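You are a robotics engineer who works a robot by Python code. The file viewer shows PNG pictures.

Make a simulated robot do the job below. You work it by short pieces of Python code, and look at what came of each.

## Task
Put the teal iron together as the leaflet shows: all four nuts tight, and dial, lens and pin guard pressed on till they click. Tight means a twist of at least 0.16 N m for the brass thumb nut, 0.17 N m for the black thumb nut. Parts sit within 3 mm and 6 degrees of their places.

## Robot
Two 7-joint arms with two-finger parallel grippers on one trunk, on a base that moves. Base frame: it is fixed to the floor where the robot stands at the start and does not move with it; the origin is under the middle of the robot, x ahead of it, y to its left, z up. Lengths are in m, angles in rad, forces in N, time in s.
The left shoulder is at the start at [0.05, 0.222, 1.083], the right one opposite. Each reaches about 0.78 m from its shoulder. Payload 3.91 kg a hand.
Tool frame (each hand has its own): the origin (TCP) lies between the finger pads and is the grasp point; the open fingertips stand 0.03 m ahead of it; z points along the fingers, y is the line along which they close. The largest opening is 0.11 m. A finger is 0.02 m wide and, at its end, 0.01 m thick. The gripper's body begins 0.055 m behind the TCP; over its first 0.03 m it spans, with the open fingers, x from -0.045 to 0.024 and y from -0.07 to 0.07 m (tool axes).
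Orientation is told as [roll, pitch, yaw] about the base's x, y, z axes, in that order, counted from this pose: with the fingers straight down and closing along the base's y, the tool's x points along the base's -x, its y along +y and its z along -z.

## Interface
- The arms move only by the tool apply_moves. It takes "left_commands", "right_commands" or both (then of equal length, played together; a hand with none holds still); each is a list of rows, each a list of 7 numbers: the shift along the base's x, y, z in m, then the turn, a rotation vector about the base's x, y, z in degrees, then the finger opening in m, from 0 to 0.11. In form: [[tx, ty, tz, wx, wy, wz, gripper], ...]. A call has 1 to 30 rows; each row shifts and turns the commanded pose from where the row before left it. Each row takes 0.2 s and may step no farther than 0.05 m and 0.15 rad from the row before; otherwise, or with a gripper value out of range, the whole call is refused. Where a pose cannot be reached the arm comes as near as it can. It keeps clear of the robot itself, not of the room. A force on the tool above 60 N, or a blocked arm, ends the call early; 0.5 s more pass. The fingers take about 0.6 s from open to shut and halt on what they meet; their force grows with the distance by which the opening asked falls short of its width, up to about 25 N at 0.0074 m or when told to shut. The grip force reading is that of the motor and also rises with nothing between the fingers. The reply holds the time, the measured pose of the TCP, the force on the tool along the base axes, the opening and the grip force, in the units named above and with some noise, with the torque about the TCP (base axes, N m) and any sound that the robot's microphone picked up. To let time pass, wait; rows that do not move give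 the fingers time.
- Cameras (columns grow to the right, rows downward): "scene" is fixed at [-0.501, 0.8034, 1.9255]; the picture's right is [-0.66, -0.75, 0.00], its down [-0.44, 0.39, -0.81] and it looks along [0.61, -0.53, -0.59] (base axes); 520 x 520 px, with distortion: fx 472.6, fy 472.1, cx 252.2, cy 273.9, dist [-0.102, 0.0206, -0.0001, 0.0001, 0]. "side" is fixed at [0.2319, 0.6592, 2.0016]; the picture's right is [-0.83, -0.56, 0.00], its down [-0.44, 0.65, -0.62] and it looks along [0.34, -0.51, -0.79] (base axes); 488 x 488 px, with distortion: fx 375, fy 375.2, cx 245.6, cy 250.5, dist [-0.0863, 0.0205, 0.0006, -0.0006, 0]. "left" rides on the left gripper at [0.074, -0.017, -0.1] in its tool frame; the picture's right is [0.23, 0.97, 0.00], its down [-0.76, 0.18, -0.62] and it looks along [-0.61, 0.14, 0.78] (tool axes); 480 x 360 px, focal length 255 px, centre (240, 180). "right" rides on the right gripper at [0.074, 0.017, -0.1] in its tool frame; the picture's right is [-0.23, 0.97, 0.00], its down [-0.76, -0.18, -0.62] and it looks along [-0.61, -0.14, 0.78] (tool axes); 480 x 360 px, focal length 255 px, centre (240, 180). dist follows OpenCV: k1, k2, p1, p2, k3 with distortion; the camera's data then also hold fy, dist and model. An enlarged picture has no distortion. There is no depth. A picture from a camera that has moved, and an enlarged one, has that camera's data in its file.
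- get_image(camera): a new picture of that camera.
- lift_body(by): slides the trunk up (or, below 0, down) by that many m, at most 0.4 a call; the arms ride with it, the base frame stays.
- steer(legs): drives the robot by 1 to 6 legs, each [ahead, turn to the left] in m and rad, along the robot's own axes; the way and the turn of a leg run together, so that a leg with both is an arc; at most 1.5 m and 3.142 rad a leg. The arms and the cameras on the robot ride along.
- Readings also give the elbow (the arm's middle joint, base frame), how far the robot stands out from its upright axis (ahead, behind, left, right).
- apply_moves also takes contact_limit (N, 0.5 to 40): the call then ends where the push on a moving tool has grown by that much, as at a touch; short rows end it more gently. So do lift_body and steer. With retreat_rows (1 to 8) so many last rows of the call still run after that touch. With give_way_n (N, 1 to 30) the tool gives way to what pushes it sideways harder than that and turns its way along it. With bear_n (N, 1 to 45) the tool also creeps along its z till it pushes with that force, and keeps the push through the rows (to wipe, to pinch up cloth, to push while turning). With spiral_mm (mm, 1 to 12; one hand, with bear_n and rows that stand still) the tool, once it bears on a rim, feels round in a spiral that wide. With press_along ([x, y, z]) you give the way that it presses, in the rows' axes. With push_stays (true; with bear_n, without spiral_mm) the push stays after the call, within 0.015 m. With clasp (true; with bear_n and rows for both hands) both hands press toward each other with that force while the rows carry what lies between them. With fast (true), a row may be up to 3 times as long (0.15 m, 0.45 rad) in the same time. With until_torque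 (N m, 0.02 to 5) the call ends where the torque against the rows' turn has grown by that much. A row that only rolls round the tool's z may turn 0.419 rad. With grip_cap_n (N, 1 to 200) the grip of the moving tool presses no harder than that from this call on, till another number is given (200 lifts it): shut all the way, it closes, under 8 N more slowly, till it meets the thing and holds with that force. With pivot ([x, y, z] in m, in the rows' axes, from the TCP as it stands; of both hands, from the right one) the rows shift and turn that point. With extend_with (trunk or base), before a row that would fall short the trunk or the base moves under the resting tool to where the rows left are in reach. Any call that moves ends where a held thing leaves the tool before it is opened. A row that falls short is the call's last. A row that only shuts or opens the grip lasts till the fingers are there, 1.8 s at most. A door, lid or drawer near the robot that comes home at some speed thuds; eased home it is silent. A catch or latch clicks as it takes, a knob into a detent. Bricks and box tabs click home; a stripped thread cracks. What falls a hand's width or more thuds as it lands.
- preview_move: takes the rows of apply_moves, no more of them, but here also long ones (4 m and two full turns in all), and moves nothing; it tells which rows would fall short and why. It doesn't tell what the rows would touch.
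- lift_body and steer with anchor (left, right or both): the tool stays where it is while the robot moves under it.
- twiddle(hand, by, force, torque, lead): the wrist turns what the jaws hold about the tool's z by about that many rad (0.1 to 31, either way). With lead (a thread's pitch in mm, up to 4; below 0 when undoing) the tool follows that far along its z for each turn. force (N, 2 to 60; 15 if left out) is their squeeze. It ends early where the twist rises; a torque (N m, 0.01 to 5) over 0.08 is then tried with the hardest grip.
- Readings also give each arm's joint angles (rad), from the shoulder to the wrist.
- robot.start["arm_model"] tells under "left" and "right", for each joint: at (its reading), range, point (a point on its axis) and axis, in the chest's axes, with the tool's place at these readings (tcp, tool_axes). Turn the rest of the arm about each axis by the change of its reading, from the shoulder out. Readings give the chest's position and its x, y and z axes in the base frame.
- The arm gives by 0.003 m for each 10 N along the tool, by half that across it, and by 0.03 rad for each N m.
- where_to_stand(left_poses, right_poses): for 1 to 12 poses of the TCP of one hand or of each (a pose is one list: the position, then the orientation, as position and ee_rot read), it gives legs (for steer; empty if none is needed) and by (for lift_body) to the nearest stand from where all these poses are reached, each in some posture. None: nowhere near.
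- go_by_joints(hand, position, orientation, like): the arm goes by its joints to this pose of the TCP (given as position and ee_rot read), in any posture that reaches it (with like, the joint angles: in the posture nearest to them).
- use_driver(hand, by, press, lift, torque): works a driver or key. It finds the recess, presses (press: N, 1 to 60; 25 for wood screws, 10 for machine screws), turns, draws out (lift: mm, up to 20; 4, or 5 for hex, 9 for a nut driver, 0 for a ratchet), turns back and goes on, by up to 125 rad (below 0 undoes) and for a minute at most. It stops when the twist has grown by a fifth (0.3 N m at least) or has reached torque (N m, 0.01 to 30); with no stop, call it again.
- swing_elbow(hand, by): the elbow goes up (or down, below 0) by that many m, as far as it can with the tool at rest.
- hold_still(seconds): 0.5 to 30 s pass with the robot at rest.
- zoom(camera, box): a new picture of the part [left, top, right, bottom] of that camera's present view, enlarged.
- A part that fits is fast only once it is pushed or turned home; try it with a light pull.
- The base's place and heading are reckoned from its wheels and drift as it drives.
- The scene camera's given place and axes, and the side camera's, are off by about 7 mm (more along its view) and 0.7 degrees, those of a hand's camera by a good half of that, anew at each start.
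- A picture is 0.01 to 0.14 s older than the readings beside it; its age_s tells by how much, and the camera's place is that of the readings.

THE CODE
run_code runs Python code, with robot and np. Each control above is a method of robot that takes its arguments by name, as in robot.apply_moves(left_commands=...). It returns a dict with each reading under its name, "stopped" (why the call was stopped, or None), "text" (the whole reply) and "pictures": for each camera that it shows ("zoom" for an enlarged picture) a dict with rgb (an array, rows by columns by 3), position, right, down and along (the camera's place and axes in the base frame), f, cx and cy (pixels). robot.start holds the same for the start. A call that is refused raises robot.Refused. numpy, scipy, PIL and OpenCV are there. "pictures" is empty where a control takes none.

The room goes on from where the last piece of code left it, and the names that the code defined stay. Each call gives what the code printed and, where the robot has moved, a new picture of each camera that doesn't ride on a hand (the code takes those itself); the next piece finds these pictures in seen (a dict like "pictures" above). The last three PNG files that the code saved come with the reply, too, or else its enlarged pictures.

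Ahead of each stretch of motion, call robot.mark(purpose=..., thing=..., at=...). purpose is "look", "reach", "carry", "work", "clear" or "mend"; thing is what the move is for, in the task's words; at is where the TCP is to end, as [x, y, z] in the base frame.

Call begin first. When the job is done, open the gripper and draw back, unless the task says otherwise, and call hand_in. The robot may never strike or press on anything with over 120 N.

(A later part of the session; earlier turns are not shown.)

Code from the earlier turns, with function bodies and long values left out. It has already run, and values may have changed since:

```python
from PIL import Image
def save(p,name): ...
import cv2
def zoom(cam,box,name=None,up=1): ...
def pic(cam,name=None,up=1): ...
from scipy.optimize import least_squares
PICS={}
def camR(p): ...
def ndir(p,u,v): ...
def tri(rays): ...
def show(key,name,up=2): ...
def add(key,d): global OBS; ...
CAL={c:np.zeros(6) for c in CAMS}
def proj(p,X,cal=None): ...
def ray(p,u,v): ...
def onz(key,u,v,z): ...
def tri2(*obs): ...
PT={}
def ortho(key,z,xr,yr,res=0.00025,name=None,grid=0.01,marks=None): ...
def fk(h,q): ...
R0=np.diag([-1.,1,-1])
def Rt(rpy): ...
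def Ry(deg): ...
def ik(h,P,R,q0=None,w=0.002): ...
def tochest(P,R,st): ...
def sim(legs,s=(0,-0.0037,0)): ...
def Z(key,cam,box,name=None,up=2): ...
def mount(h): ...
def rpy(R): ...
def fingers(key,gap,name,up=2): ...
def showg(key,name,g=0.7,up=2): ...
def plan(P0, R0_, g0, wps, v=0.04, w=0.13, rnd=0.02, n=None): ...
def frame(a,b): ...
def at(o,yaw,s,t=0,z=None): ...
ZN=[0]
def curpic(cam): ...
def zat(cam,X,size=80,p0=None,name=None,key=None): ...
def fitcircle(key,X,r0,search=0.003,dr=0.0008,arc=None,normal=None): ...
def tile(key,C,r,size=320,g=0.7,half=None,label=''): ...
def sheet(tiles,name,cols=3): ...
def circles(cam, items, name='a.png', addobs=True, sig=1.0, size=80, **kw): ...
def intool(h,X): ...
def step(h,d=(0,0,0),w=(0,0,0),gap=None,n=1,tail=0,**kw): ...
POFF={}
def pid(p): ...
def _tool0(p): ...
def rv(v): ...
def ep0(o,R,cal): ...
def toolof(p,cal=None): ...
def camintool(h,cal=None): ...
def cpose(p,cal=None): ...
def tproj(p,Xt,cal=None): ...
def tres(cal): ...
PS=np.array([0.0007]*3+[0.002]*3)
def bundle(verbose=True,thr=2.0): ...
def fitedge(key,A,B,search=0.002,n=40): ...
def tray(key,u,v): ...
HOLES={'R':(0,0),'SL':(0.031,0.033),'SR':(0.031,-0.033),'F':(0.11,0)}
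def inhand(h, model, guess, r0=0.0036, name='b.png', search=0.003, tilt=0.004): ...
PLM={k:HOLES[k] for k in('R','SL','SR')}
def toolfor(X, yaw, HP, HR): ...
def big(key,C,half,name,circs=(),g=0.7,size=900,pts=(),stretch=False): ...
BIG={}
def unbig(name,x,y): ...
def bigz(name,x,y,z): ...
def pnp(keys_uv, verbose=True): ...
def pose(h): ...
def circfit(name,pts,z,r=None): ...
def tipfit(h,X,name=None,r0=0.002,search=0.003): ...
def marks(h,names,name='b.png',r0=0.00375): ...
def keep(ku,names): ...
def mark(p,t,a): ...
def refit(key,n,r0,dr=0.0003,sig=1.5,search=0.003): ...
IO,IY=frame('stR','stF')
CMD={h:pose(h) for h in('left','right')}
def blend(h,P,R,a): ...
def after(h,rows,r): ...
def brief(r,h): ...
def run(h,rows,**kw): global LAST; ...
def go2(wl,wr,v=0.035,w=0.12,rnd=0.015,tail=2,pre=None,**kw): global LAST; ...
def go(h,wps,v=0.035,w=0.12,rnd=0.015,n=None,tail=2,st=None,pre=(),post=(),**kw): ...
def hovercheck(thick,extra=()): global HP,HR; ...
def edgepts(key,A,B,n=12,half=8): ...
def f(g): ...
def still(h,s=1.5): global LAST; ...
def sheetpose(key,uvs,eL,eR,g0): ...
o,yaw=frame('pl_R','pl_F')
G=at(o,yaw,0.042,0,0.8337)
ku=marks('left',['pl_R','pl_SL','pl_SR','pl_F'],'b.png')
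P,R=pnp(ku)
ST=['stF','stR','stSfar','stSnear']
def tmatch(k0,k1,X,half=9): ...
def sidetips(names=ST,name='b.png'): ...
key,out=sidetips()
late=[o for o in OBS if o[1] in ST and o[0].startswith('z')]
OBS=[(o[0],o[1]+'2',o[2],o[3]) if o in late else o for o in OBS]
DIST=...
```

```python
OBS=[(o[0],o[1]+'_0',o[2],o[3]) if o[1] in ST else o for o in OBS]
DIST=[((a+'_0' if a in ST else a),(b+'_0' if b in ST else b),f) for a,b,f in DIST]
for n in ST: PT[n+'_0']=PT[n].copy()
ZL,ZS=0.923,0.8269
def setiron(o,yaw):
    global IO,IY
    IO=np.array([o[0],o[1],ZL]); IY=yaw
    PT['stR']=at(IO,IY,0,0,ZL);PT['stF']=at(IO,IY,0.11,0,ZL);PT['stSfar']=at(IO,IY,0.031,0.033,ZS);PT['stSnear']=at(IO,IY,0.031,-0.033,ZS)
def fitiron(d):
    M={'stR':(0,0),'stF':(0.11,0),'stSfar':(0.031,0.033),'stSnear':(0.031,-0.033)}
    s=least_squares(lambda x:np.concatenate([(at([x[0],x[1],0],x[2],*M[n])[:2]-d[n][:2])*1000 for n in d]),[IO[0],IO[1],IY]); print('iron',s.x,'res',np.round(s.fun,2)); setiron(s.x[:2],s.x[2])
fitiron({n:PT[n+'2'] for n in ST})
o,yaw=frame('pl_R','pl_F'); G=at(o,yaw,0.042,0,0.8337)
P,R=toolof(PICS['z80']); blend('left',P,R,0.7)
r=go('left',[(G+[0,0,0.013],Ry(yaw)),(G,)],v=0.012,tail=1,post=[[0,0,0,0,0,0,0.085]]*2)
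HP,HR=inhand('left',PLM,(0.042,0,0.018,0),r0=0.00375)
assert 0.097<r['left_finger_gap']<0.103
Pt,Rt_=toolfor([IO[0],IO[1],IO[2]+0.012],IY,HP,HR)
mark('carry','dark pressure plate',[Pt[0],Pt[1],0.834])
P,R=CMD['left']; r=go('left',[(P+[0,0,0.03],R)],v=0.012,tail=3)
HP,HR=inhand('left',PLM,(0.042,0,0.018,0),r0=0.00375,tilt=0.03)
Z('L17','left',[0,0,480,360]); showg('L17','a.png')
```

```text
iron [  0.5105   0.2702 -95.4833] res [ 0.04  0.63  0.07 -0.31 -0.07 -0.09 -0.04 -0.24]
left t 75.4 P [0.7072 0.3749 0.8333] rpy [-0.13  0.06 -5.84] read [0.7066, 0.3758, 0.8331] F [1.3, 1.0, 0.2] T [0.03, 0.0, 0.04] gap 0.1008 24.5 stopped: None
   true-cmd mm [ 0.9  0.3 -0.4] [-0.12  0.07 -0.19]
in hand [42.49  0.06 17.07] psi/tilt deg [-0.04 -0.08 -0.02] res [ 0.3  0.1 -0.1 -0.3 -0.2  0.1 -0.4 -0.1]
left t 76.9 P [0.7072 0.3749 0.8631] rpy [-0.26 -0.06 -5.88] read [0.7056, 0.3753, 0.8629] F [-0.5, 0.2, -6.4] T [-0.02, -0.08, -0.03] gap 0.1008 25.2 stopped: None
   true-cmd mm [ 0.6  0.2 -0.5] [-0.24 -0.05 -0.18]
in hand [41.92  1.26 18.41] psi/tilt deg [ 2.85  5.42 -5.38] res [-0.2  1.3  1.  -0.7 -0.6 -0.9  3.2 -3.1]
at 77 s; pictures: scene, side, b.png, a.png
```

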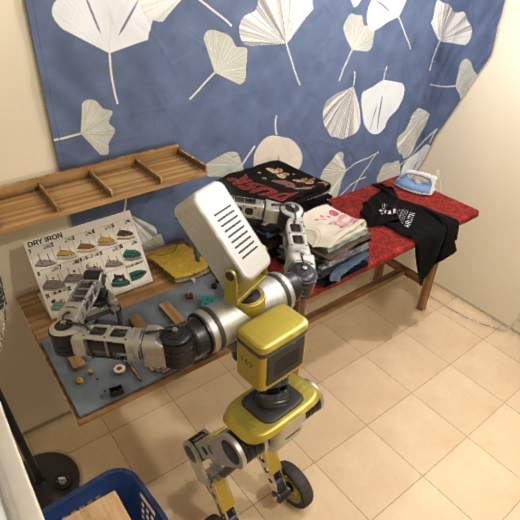

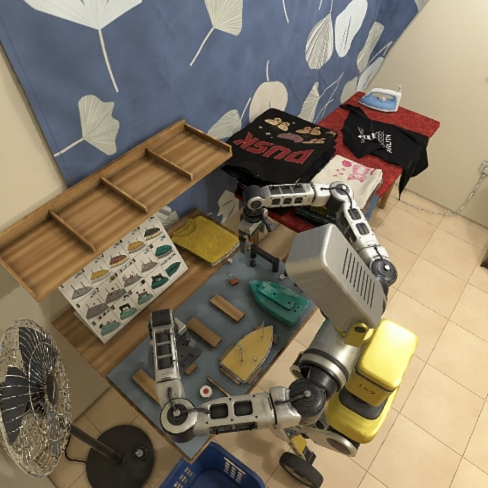

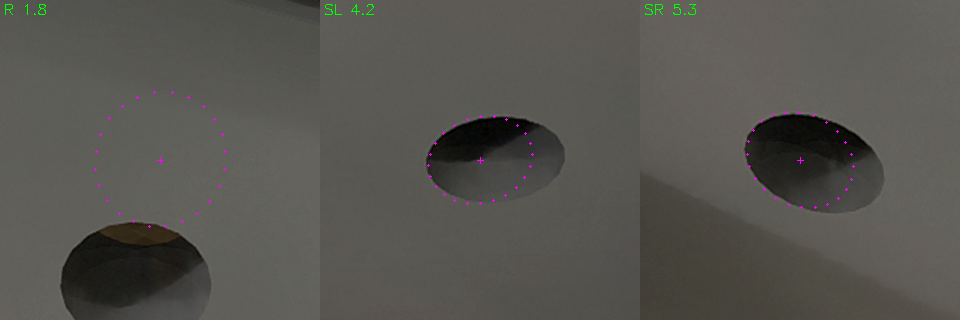

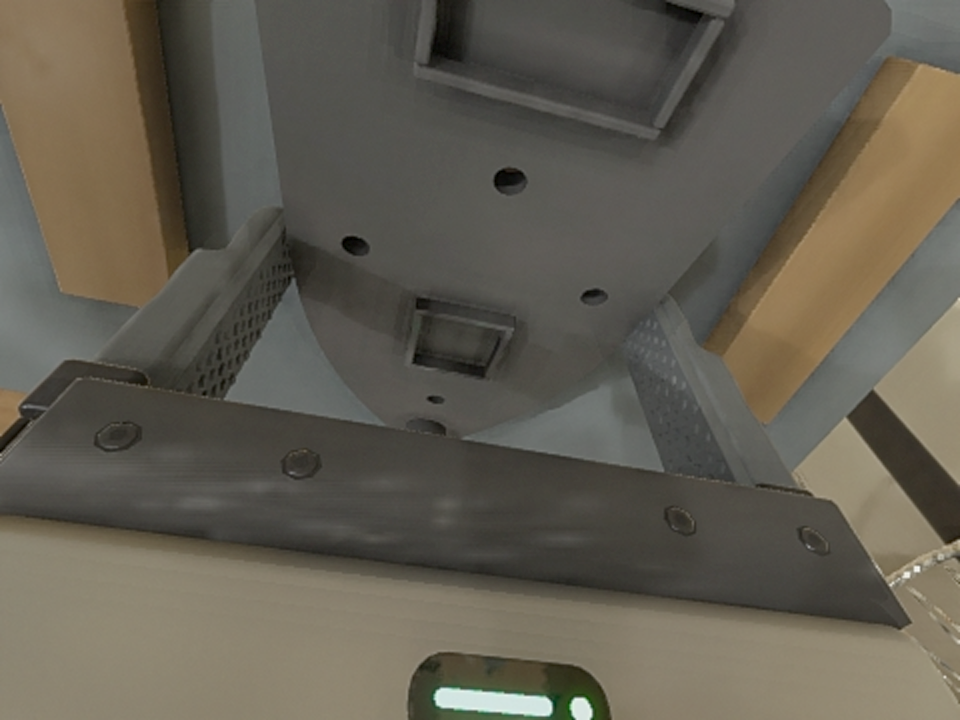

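```python
p=PICS['L17']; uvs={'R':(510,181),'SL':(594,297),'SR':(355,245),'F':(436,399)}
def f(g):
    Rm=rv([g[4],g[5],0])@rv([0,0,g[3]])@R0
    return np.concatenate([tproj(p,g[:3]+Rm@np.array([*HOLES[n],0]))[0]-np.array(uvs[n])/2 for n in uvs])
s=least_squares(f,[0.04,0,0.0,0,0,0.3],x_scale=0.001); print(s.x[:3]*1000,np.degrees(s.x[3:]),s.fun)
gq=s.x; HP=gq[:3]; HR=rv([gq[4],gq[5],0])@rv([0,0,gq[3]])@R0; P,R=pose('left')
for s_ in(-0.047,0.03,0.04,0.14,0.165): print(s_,'tool',(HP+HR@[s_,0,-0.004])*1000,'bottom world',P+R@(HP+HR@[s_,0,-0.008]))
r=still('left'); print(r['text'])
# outline from the earlier picture
o,yaw=frame('pl_R','pl_F'); o[2]=0.8157
def halfw(key,o,yaw,s_,t0,side,search=0.003):
    return side*t0+fitedge(key,at(o,yaw,s_-0.002,side*t0),at(o,yaw,s_+0.002,side*t0),search,n=5)[1]/1000
for s_,t0 in[(0,.05),(0.01,.05),(0.02,.05),(0.03,.05),(0.04,.05),(0.05,.049),(0.06,.048),(0.07,.046),(0.08,.044),(0.09,.041),(0.1,.037)]:
    print(s_,[round(halfw('L16',o,yaw,s_,t0,sd)*1000,2) for sd in(1,-1)])
o2,y2=frame('mA_R','mA_F')
im=ortho('sd3',o2[2],(0.58,0.83),(0.19,0.32),0.0002,None,0)
hsv=cv2.cvtColor(im,cv2.COLOR_RGB2HSV); mk=((hsv[...,1]>110)&(hsv[...,2]>120)&(hsv[...,0]>19)).astype('uint8'); n,lab,st,cen=cv2.connectedComponentsWithStats(mk); i=1+st[1:,4].argmax()
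c=np.array([0.83-cen[i][1]*0.0002,0.32-cen[i][0]*0.0002,o2[2]]); print('area',st[i,4]*4e-8,'centroid',(c-o2)@rv([0,0,np.radians(y2)])*1000)
Image.fromarray((lab==i).astype('uint8')*255).resize((325,625)).save('a.png')
```

```text
[39.2729  0.0335  6.6656] [ 0.118  -0.247  20.2414] [-0.1021 -0.0768  0.0998  0.0475  0.1057  0.0825 -0.1187 -0.0543]
-0.047 tool [84.754   0.1117 -5.8427] bottom world [0.6216 0.3838 0.8651]
0.03 tool [12.5096  0.0112 20.798 ] bottom world [0.6934 0.3762 0.8385]
0.04 tool [ 3.1272 -0.0019 24.2579] bottom world [0.7028 0.3752 0.8351]
0.14 tool [-90.6968  -0.1324  58.8563] bottom world [0.7961 0.3653 0.8006]
0.165 tool [-114.1527   -0.1651   67.5059] bottom world [0.8194 0.3628 0.792 ]
['left_force: [0.7, -0.1, -6.9]', 'left_mean force: [0.04, -0.35, -6.6]', 'left_torque: [-0.03, -0.11, -0.05]', 'right_mean force: [0.01, 0.12, 0.06]']
time_s: 78.4
left_position: [0.7055, 0.3753, 0.8628]
left_ee_rot: [-0.006, 0.001, -0.102]
left_force: [0.7, -0.1, -6.9]
left_mean force: [0.04, -0.35, -6.6]
left_torque: [-0.03, -0.11, -0.05]
left_finger_gap: 0.1008
left_grasp_force: 25.4
left_joint angles: [1.543, 0.815, -1.623, 1.557, 1.555, -1.494, 0.661]
left_elbow: [0.4814, 0.5612, 1.0765]
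right_position: [0.6911, -0.076, 0.989]
right_ee_rot: [-0.004, 0.0, -0.001]
right_force: [0.6, -0.6, -0.1]
right_mean force: [0.01, 0.12, 0.06]
right_torque: [-0.03, 0.03, 0.0]
right_finger_gap: 0.1101
right_grasp_force: 0.0
right_joint angles: [1.822, 0.712, -1.62, 1.532, 1.754, -1.696, 0.808]
right_elbow: [0.4789, -0.2637, 1.143]
trunk travel left (down, up): [-0.322, 0.161]
robot x, y, heading: [0.209, 0.1394, -0.02]
stands out: [0.542, 0.293, 0.489, 0.465]
chest position: [0.2066, 0.1392, 1.0809]
chest axes: [[0.9998, -0.0213, -0.0005], [0.0213, 0.9998, -0.0002], [0.0005, 0.0002, 1.0]]
0 [np.float64(50.57), np.float64(-50.53)]
0.01 [np.float64(50.69), np.float64(-50.75)]
0.02 [np.float64(50.6), np.float64(-50.65)]
0.03 [np.float64(50.71), np.float64(-50.6)]
0.04 [np.float64(50.52), np.float64(-50.37)]
0.05 [np.float64(50.08), np.float64(-49.95)]
0.06 [np.float64(49.33), np.float64(-49.27)]
0.07 [np.float64(47.87), np.float64(-47.83)]
0.08 [np.float64(45.52), np.float64(-45.81)]
0.09 [np.float64(43.88), np.float64(-43.18)]
0.1 [np.float64(39.67), np.float64(-39.66)]
area 0.01731572 centroid [41.0623  0.1336  0.    ]
at 78 s; pictures: scene, side, a.png
```

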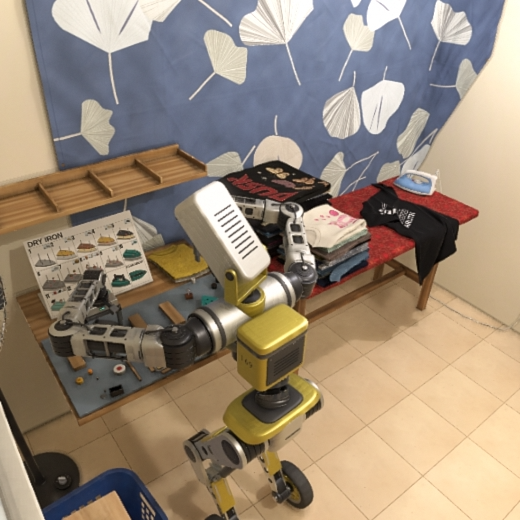

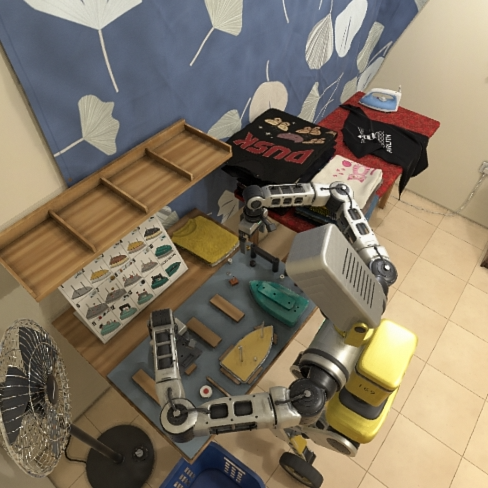

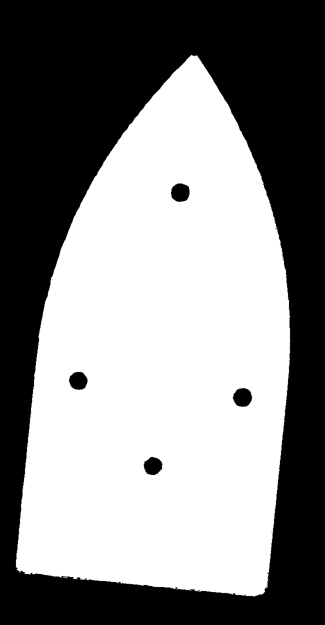

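```python
P,R=CMD['left']; mark('mend','dark pressure plate',[P[0]+0.010,P[1]-0.001,0.834])
r=go('left',[([P[0],P[1],0.8337],R)],v=0.006,tail=2)
HP,HR=inhand('left',PLM,(0.042,0,0.0175,0),r0=0.00375,tilt=0.03)
Z('L17','left',[0,0,480,360]); showg('L17','a.png')
```

```text
left t 80.3 P [0.7075 0.3756 0.8353] rpy [-0.1  -0.09 -5.83] read [0.7068, 0.3761, 0.8353] F [-1.7, -0.6, -1.5] T [0.11, -0.02, 0.01] gap 0.1008 24.6 stopped: None
   true-cmd mm [0.7 0.9 1.6] [-0.02 -0.08 -0.08]
in hand [42.56  0.1  19.29] psi/tilt deg [ 0.01 -0.1  -0.01] res [ 0.   0.  -0.  -0.  -0.   0.  -0.1 -0. ]
at 80 s; pictures: scene, side, b.png, a.png
```

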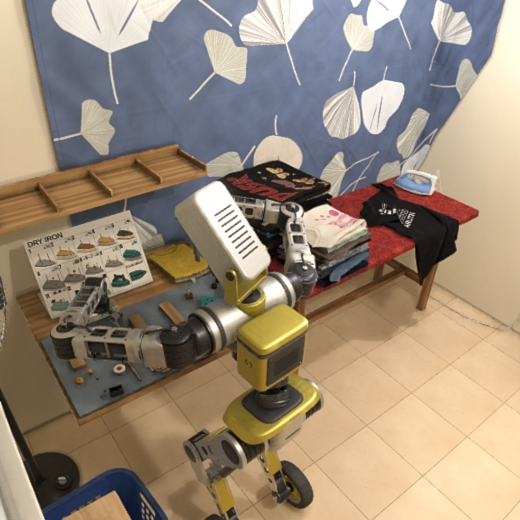

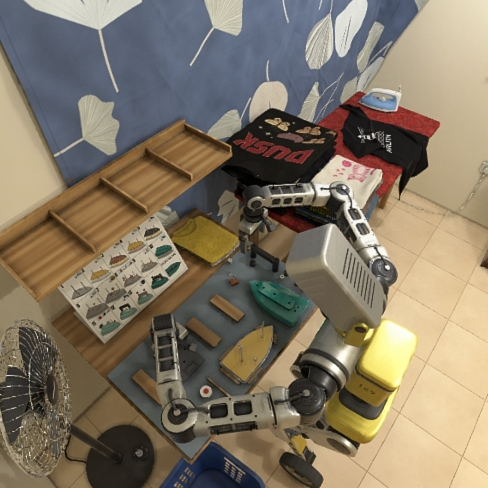

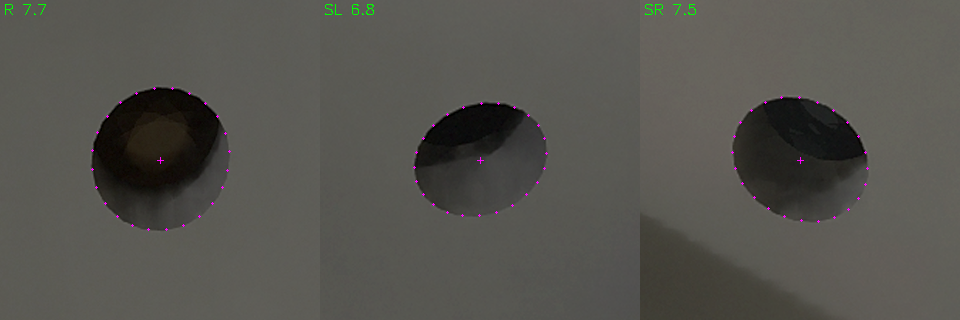

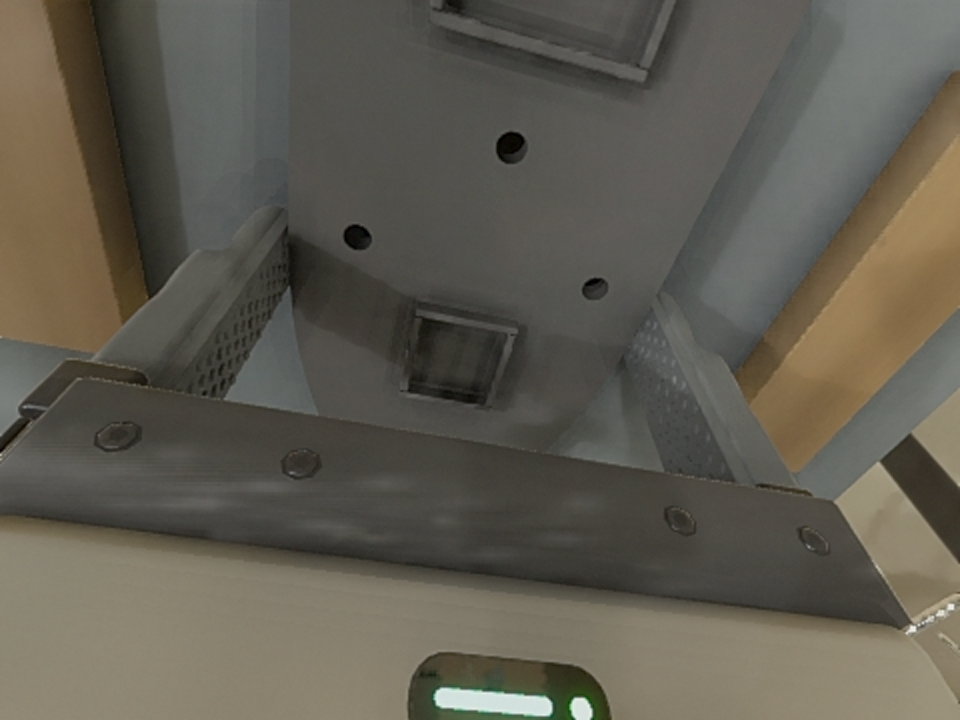

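```python
P,R=CMD['left']; d=R@np.array([-0.0095,0,0]); g=0.085
r=run('left',[[0,0,0,0,0,0,0.108],[d[0]*0.6,d[1]*0.6,-0.0005,0,0,0,0.108],[d[0]*0.4,d[1]*0.4,-0.0005,0,0,0,0.108],[0,0,0,0,0,0,0.108],[0,0,0,0,0,0,g],[0,0,0,0,0,0,g]])
HP,HR=inhand('left',PLM,(0.052,0,0.018,0),r0=0.00375,tilt=0.03)
r=run('left',[[0,0,0.003,0,0,0,g],[0,0,0.004,0,0,0,g],[0,0,0.003,0,0,0,g]]+[[0,0,0,0,0,0,g]]*5)
print([l for l in r['text'].split('\n') if 'mean' in l])
HP,HR=inhand('left',PLM,list(HP)+[0],r0=0.00375,tilt=0.05,search=0.004)
Z('L17','left',[0,0,480,360]); showg('L17','a.png')
```

```text
left t 83.0 P [0.7157 0.3734 0.8311] rpy [-0.13  0.11 -5.82] read [0.7138, 0.3736, 0.8325] F [0.2, 0.4, 0.7] T [0.01, -0.04, -0.03] gap 0.1006 24.6 stopped: None
   true-cmd mm [-0.6 -0.6 -2. ] [-0.03  0.14 -0.05]
in hand [50.73  0.1  16.54] psi/tilt deg [ 0.03 -0.16 -0.07] res [ 0.   0.   0.  -0.  -0.   0.  -0.1 -0. ]
left t 84.7 P [0.716  0.3748 0.841 ] rpy [-0.21 -0.04 -5.75] read [0.7159, 0.375, 0.8419] F [0.1, 0.6, -7.6] T [-0.02, -0.1, 0.03] gap 0.1006 25.1 stopped: None
   true-cmd mm [-0.2  1.  -1.6] [-0.11 -0.04  0.02]
['left_mean force: [0.21, 0.2, -7.22]', 'right_mean force: [0.09, 0.01, -0.07]']
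in hand [50.73  0.1  16.56] psi/tilt deg [ 0.02 -0.17 -0.1 ] res [ 0.   0.   0.  -0.  -0.  -0.  -0.1 -0. ]
at 85 s; pictures: scene, side, b.png, a.png
```

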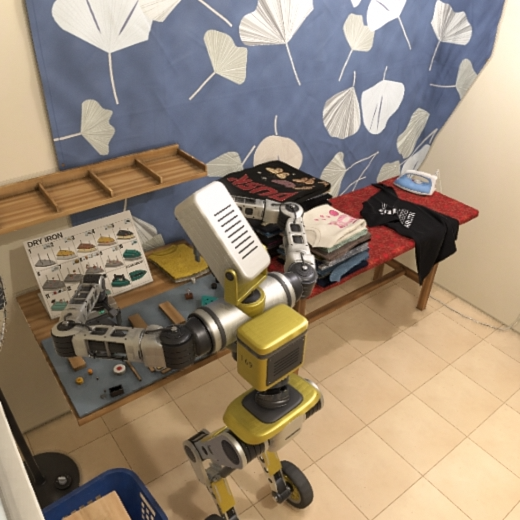

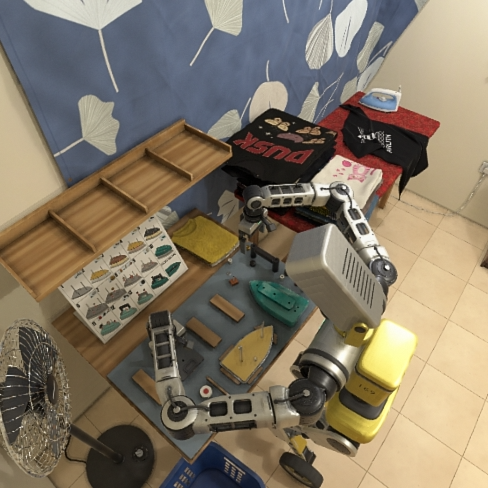

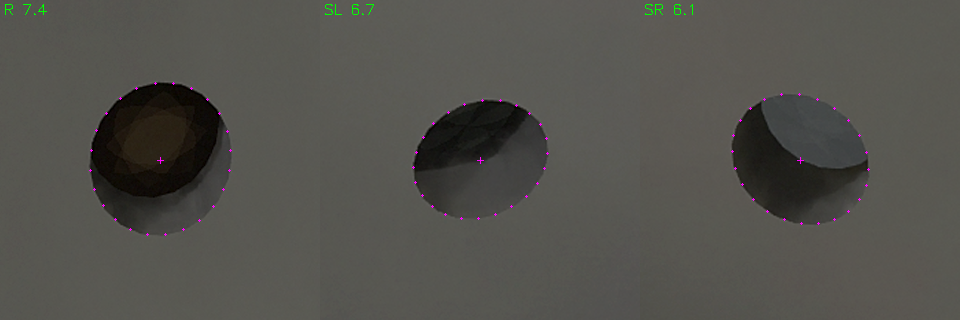

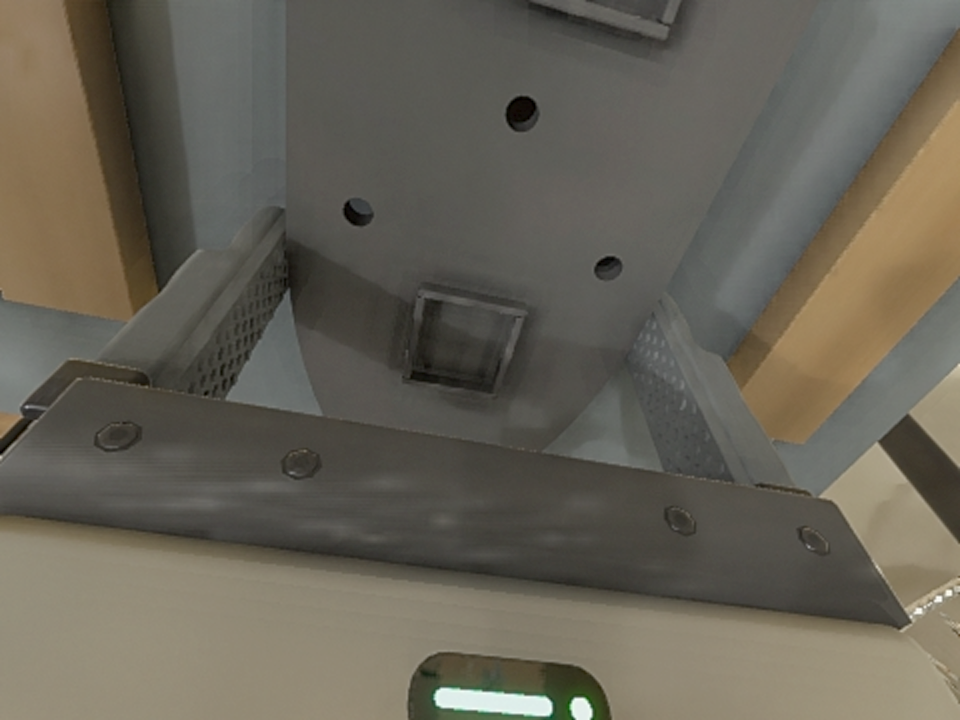

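```python
P,R=pose('left'); blend('left',P,R,0.6); P,R=CMD['left']
Pt,Rt_=toolfor([IO[0],IO[1],IO[2]+0.0125],IY,HP,HR); print(Pt,rpy(Rt_))
mark('carry','dark pressure plate',[Pt[0],Pt[1],0.833])
wps=[(P+[0,0,0.045],R),([0.675,0.34,0.968],Ry(-26)),([0.545,0.25,0.972],Ry(-82)),(Pt+[0.003,0.002,0.010],Rt_),(Pt,Rt_)]
r=go('left',wps,v=0.024,w=0.09,rnd=0.015,tail=4)
HP,HR=inhand('left',PLM,list(HP)+[0],r0=0.00375,tilt=0.05)
P,R=pose('left'); H=P+R@HP; k=zat('left',H); big(k,H,0.006,'a.png',[(PT['stR'],0.002),(PT['stR']-[0,0,0.0015],0.003)],stretch=True)
print('hole R',(H-PT['stR'])*1000,'hole F',(P+R@(HP+HR@[0.11,0,0])-PT['stF'])*1000)
Z('s1','side',[225,305,295,375],'c.png')
```

```text
[0.5056 0.2197 0.952 ] [ -0.1701   0.1023 -95.4628]
left t 90.0 P [0.5055 0.2189 0.9543] rpy [ -0.19   0.07 -94.99] read [0.5051, 0.2196, 0.9543] F [-0.1, -0.4, -8.0] T [-0.05, 0.03, 0.04] gap 0.1006 25.0 stopped: None
   true-cmd mm [-0.1 -0.8  2.3] [-0.03  0.02  0.47]
in hand [50.73  0.1  16.59] psi/tilt deg [ 0.   -0.2  -0.05] res [ 0.   0.  -0.  -0.  -0.   0.  -0.1 -0. ]
hole R [-0.5396 -0.7321 14.7206] hole F [ 0.4045 -0.8186 14.676 ]
at 90 s; pictures: scene, side, b.png, a.png, c.png
```

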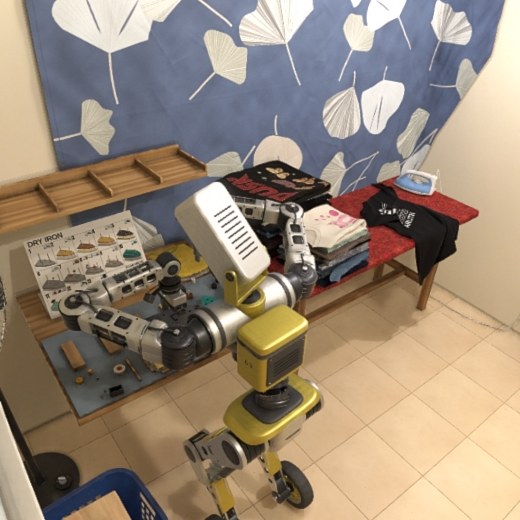

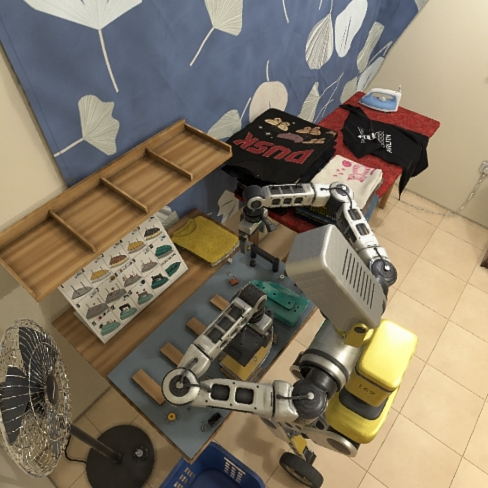

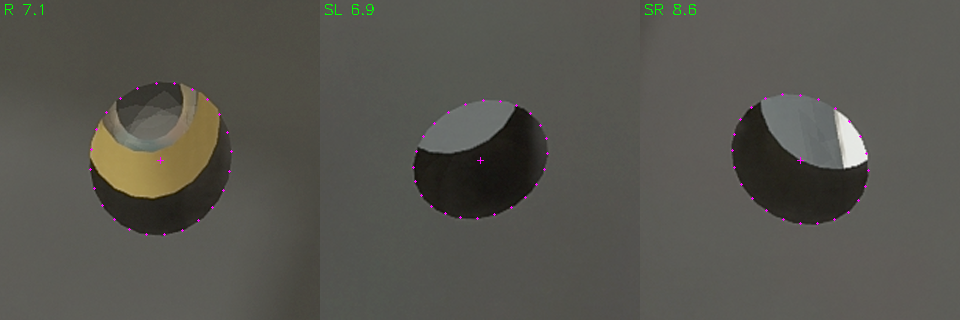

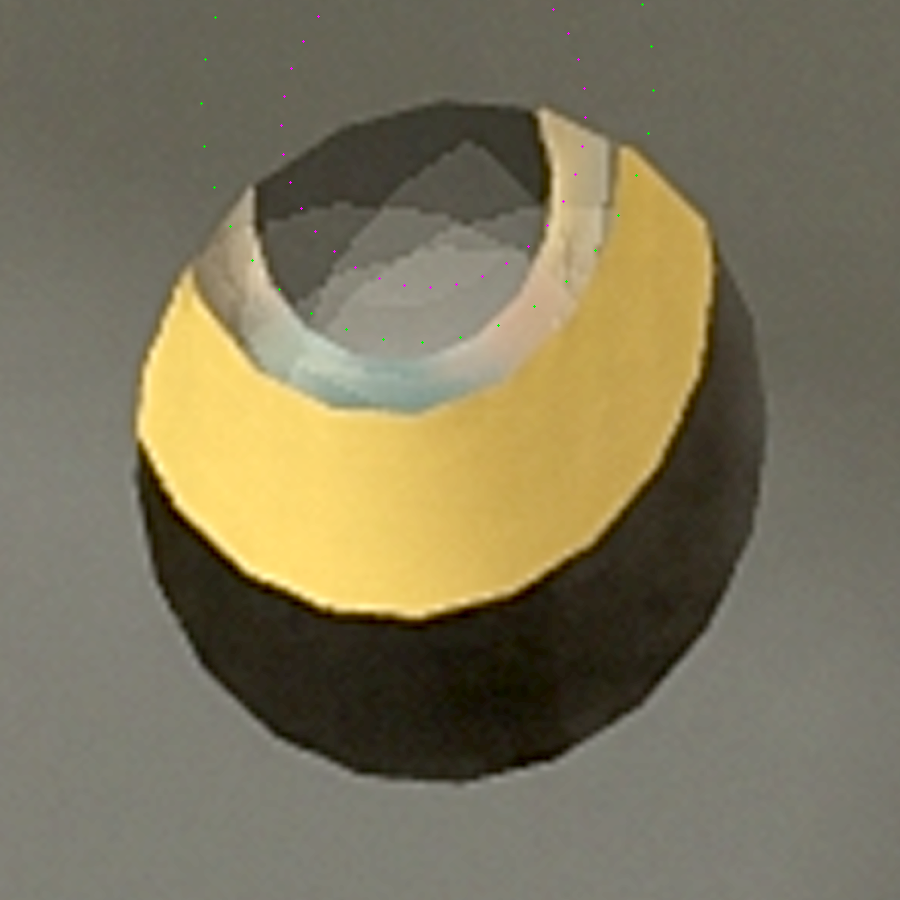

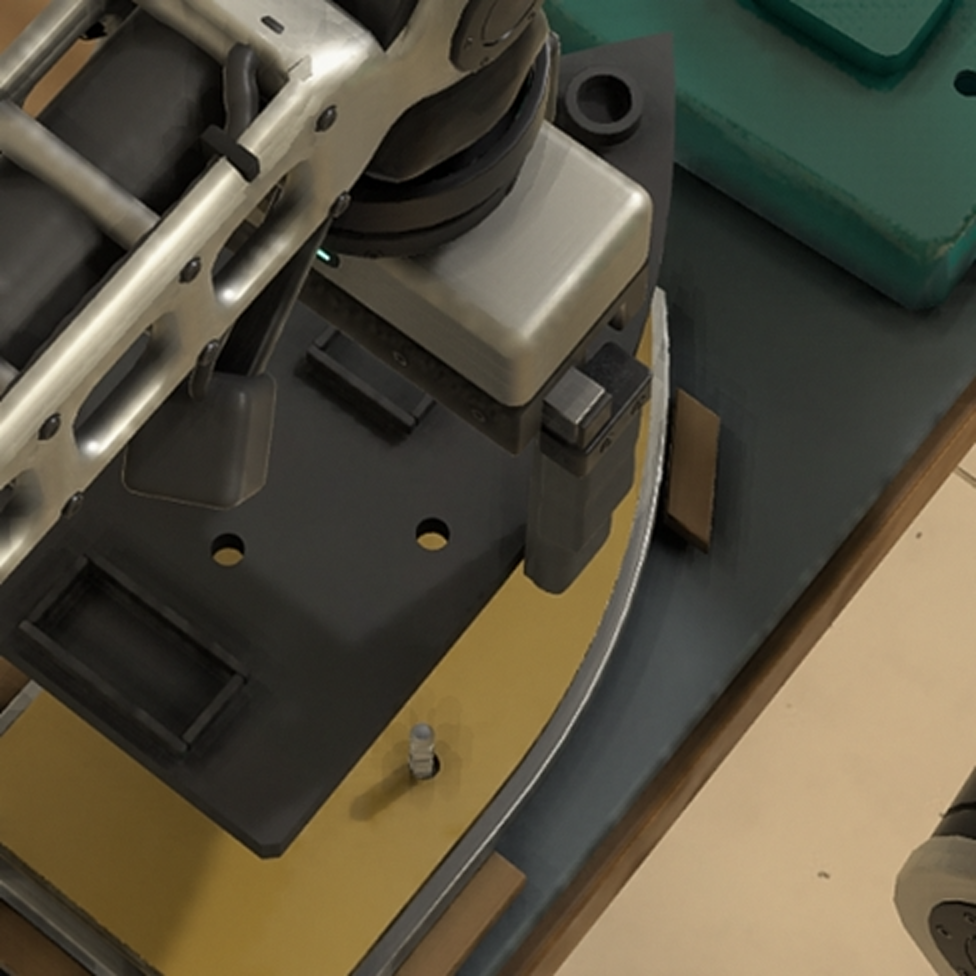

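```python
C=circfit('a.png',[(254,195),(270,280),(320,335),(400,360),(480,338),(530,270),(550,180),(542,120)],ZL,0.002)
kk=BIG['a.png'][0]; uvt=proj(PICS[kk],C)[0]
o_,y_=frame('pl_R','pl_F'); LS=(PT['pl_L']-o_)@rv([0,0,np.radians(y_)]); print('lamp socket',LS)
P,R=pose('left'); so=[]; tiles=[]
for loc,r0 in [((0,0,0),0.00375),((0.031,-0.033,0),0.00375),((LS[0],0,LS[2]),0.0062)]:
    X=P+R@(HP+HR@np.array(loc)); Cc,r_,s=fitcircle('s1',X,r0,search=0.003,dr=0.0006); so.append((np.array(loc),proj(PICS['s1'],Cc)[0])); tiles.append(tile('s1',Cc,r_)); print((Cc-X)*1000,r_,s)
sheet(tiles,'b.png')
def jointfit(hk,hand_obs,side_obs,sk,HP,HR,read=None):
    p=PICS[hk]; _tool0(p); gid=p['_id']
    def f(x):
        cal=dict(CAL); cal[gid]=x; P,R=toolof(p,cal)
        r=[(proj(PICS[k],X,cal)[0]-uv)/sg for k,uv,X,sg in hand_obs]+[(proj(PICS[sk],P+R@(HP+HR@l))[0]-uv)/0.5 for l,uv in side_obs]+[x/PS]
        return np.concatenate(r)
    s=least_squares(f,np.zeros(6),x_scale=0.001); POFF[gid]=s.x; print(np.round(s.x*1000,2),np.round(s.fun,1)); return toolof(p)
P,R=jointfit(kk,[(kk,uvt,PT['stR'],2.0)],so,'s1',HP,HR); print(P,rpy(R))
print('hole R',(P+R@HP-PT['stR'])*1000,'hole F',(P+R@(HP+HR@[0.11,0,0])-PT['stF'])*1000)
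```

```text
circle [0.5103 0.2693 0.002 ] res mm [-0.04 -0.01 -0.03 -0.    0.06 -0.05 -0.05  0.01]
lamp socket [0.139  0.     0.0056]
[-0.0871  1.2453  0.    ] 0.0036769488343277538 7.478968032321884
[-0.1408  1.3897  0.    ] 0.003751646623280708 8.307929214111375
[-0.2887  1.0027  0.    ] 0.006414705002065014 8.125232080172845
[ 0.07  0.87 -0.66 -0.54 -0.52 -1.53] [ 0.7  0.4  0.1 -0.7  0.1 -1.  -0.7  0.4  0.1  1.2 -0.9 -0.3 -0.3 -0.8]
[0.5056 0.2198 0.9536] [ -0.1565   0.0436 -95.0755]
hole R [-0.3793  0.1204 14.0348] hole F [ 0.3971  0.0487 14.0442]
at 90 s; pictures: b.png
```

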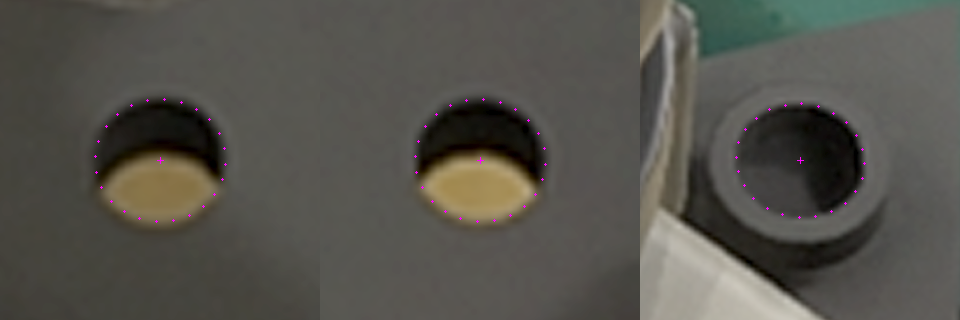

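```python
rows=[[0,-0.0001,-0.002,0,0,-0.15,g]]+[[0,0,-0.003,0,0,0,g]]*3+[[0,0,-0.006,0,0,0,g]]*3+[[0,0,0,0,0,0,g]]*3
r=run('left',rows,contact_limit=4); print([l for l in r['text'].split('\n') if 'mean' in l])
Z('L18','left',[0,0,480,360]); showg('L18','a.png')
P,R=pose('left'); k=zat('left',P+R@HP,100); showg(k,'b.png',0.5)
```

```text
left t 92.3 P [0.5058 0.2198 0.9245] rpy [ -0.14   0.03 -95.48] read [0.5041, 0.2201, 0.924] F [0.2, -0.4, -7.0] T [-0.07, 0.0, 0.03] gap 0.1006 24.9 stopped: None
   true-cmd mm [0.2 0.4 1. ] [-0.07 -0.03  0.02]
['left_mean force: [0.09, -0.03, -7.29]', 'right_mean force: [0.01, -0.22, 0.12]']
at 92 s; pictures: scene, side, a.png, b.png
```

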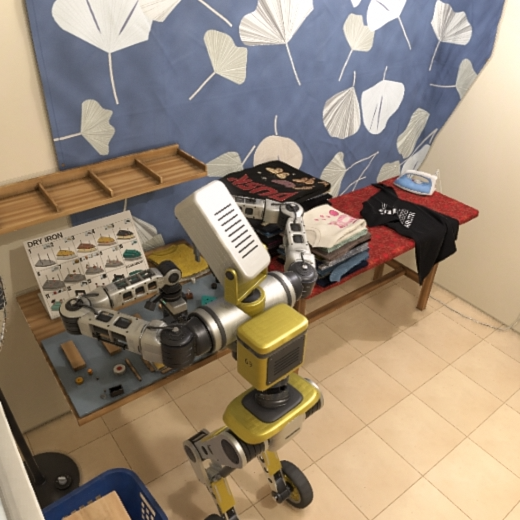

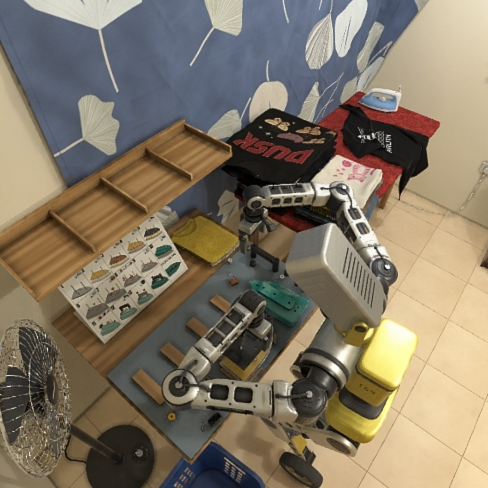

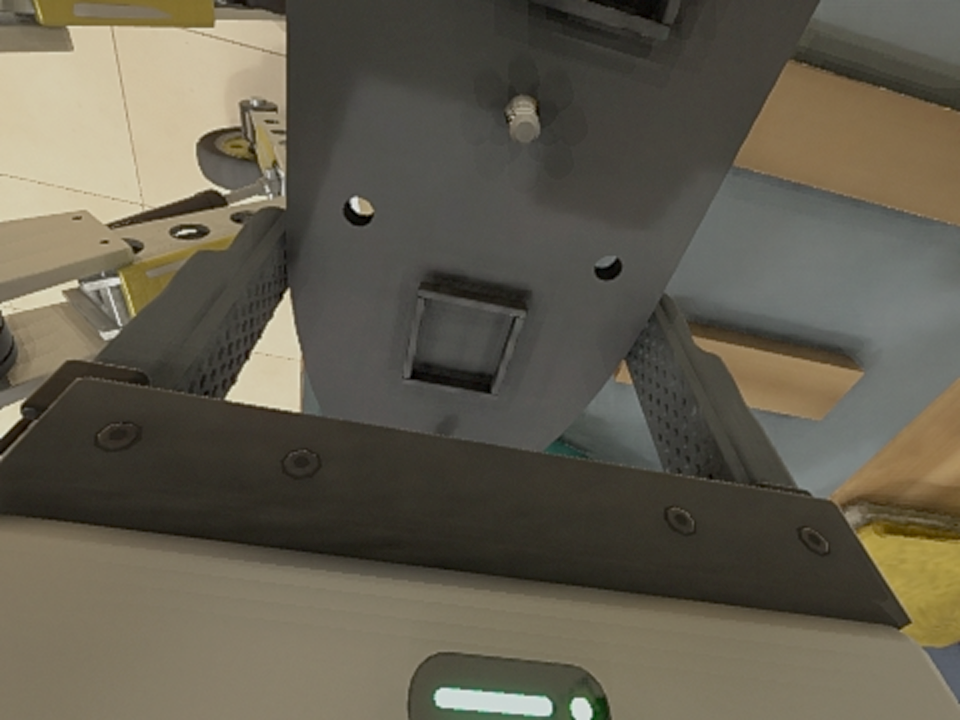

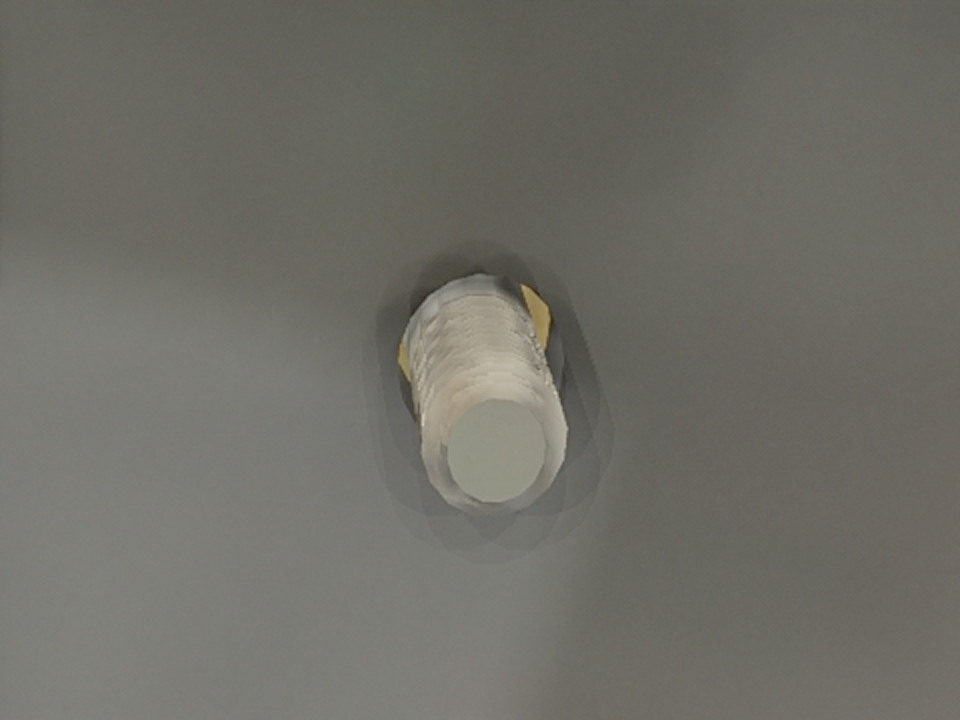

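```python
rows=[[0,0,-0.012,0,0,0,g]]*6+[[0,0,-0.004,0,0,0,g]]*4+[[0,0,-0.002,0,0,0,g]]*4
r=run('left',rows,contact_limit=6)
Z('L19','left',[0,0,480,360]); showg('L19','a.png')
```

```text
left t 96.9 P [0.5061 0.2195 0.8379] rpy [ -0.11   0.23 -95.61] read [0.5051, 0.2194, 0.8383] F [-0.3, 0.4, -6.3] T [-0.07, 0.01, 0.01] gap 0.1006 25.0 stopped: stopped in row 12 (left hand): the force on the tool changed by as much as was asked; the commanded pose now lies on the row's line, as far along as the tool got
at 97 s; pictures: scene, side, a.png
```

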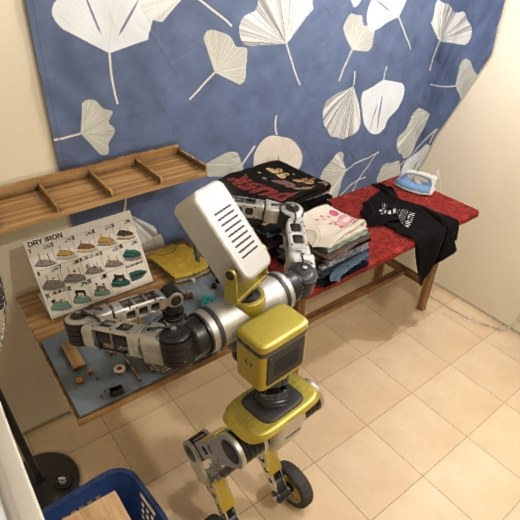

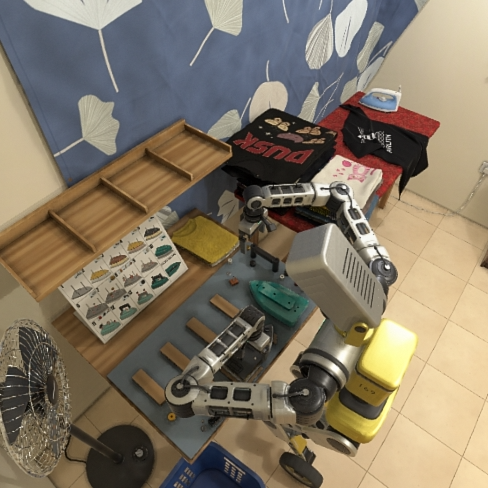

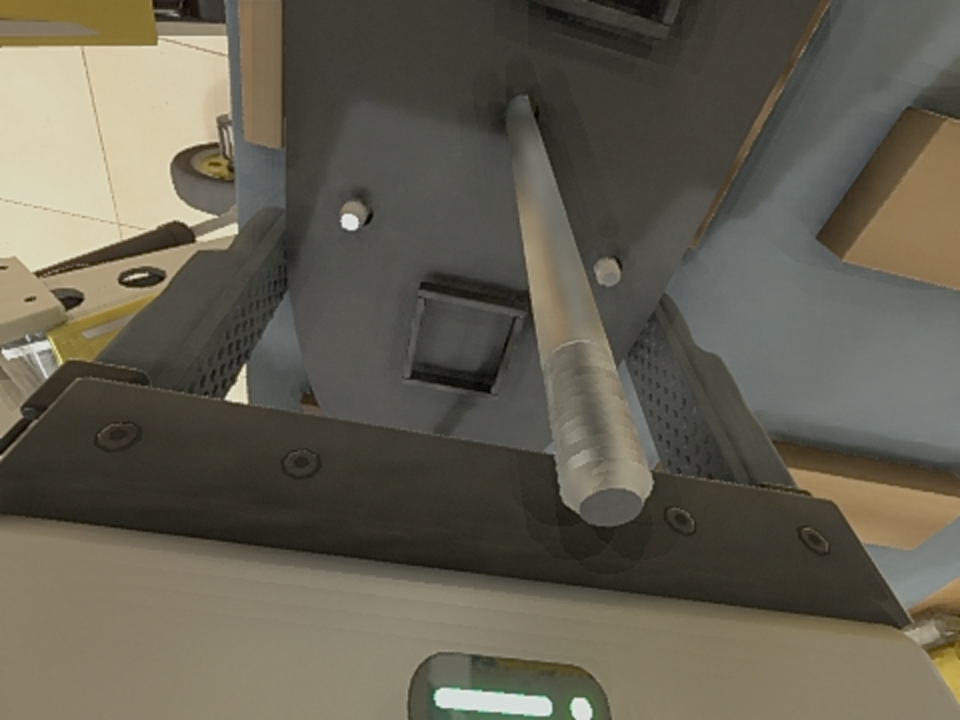

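```python
r=run('left',[[0,0,0,0,0,0,g]]*3,grip_cap_n=3)
P,R=CMD['left']; mark('clear','dark pressure plate',P+[0,0,0.13])
r=run('left',[[0,0,0.0005,0,0,0,0.11],[0,0,0,0,0,0,0.11]],grip_cap_n=25)
Z('L20','left',[0,0,480,360]); showg('L20','a.png',0.6)
ku=[tipfit('left',PT['stSfar'],'b.png'),tipfit('left',PT['stSnear'],'c.png')]
P,R=pnp(ku); print(P,rpy(R))
```

```text
left t 97.5 P [0.5073 0.2181 0.839 ] rpy [ -0.16   0.13 -95.49] read [0.5057, 0.2206, 0.8399] F [-0.4, -0.2, -2.2] T [-0.02, 0.01, 0.0] gap 0.1005 3.6 stopped: None
   true-cmd mm [ 1.2 -1.4  1.1] [-0.1   0.06  0.13]
left t 98.7 P [0.5049 0.2186 0.8377] rpy [ -0.09   0.19 -95.45] read [0.5039, 0.2198, 0.8373] F [-0.2, 0.4, -0.4] T [0.0, 0.0, 0.0] gap 0.1102 0.1 stopped: None
   true-cmd mm [-1.5 -0.5 -0.9] [-0.02 -0.04  0.13]
tip [0.5405 0.2356 0.8269] r 2.01 score 5.4
tip [0.4744 0.242  0.8269] r 2.01 score 13.8
pose offset [ 0.14  0.25 -0.59 -0.07  0.04 -0.05] res [-0.3 -0.2  0.3 -0. ]
[0.505  0.2189 0.8371] [ -0.0872   0.1827 -95.4504]
at 99 s; pictures: scene, side, a.png, b.png, c.png
```

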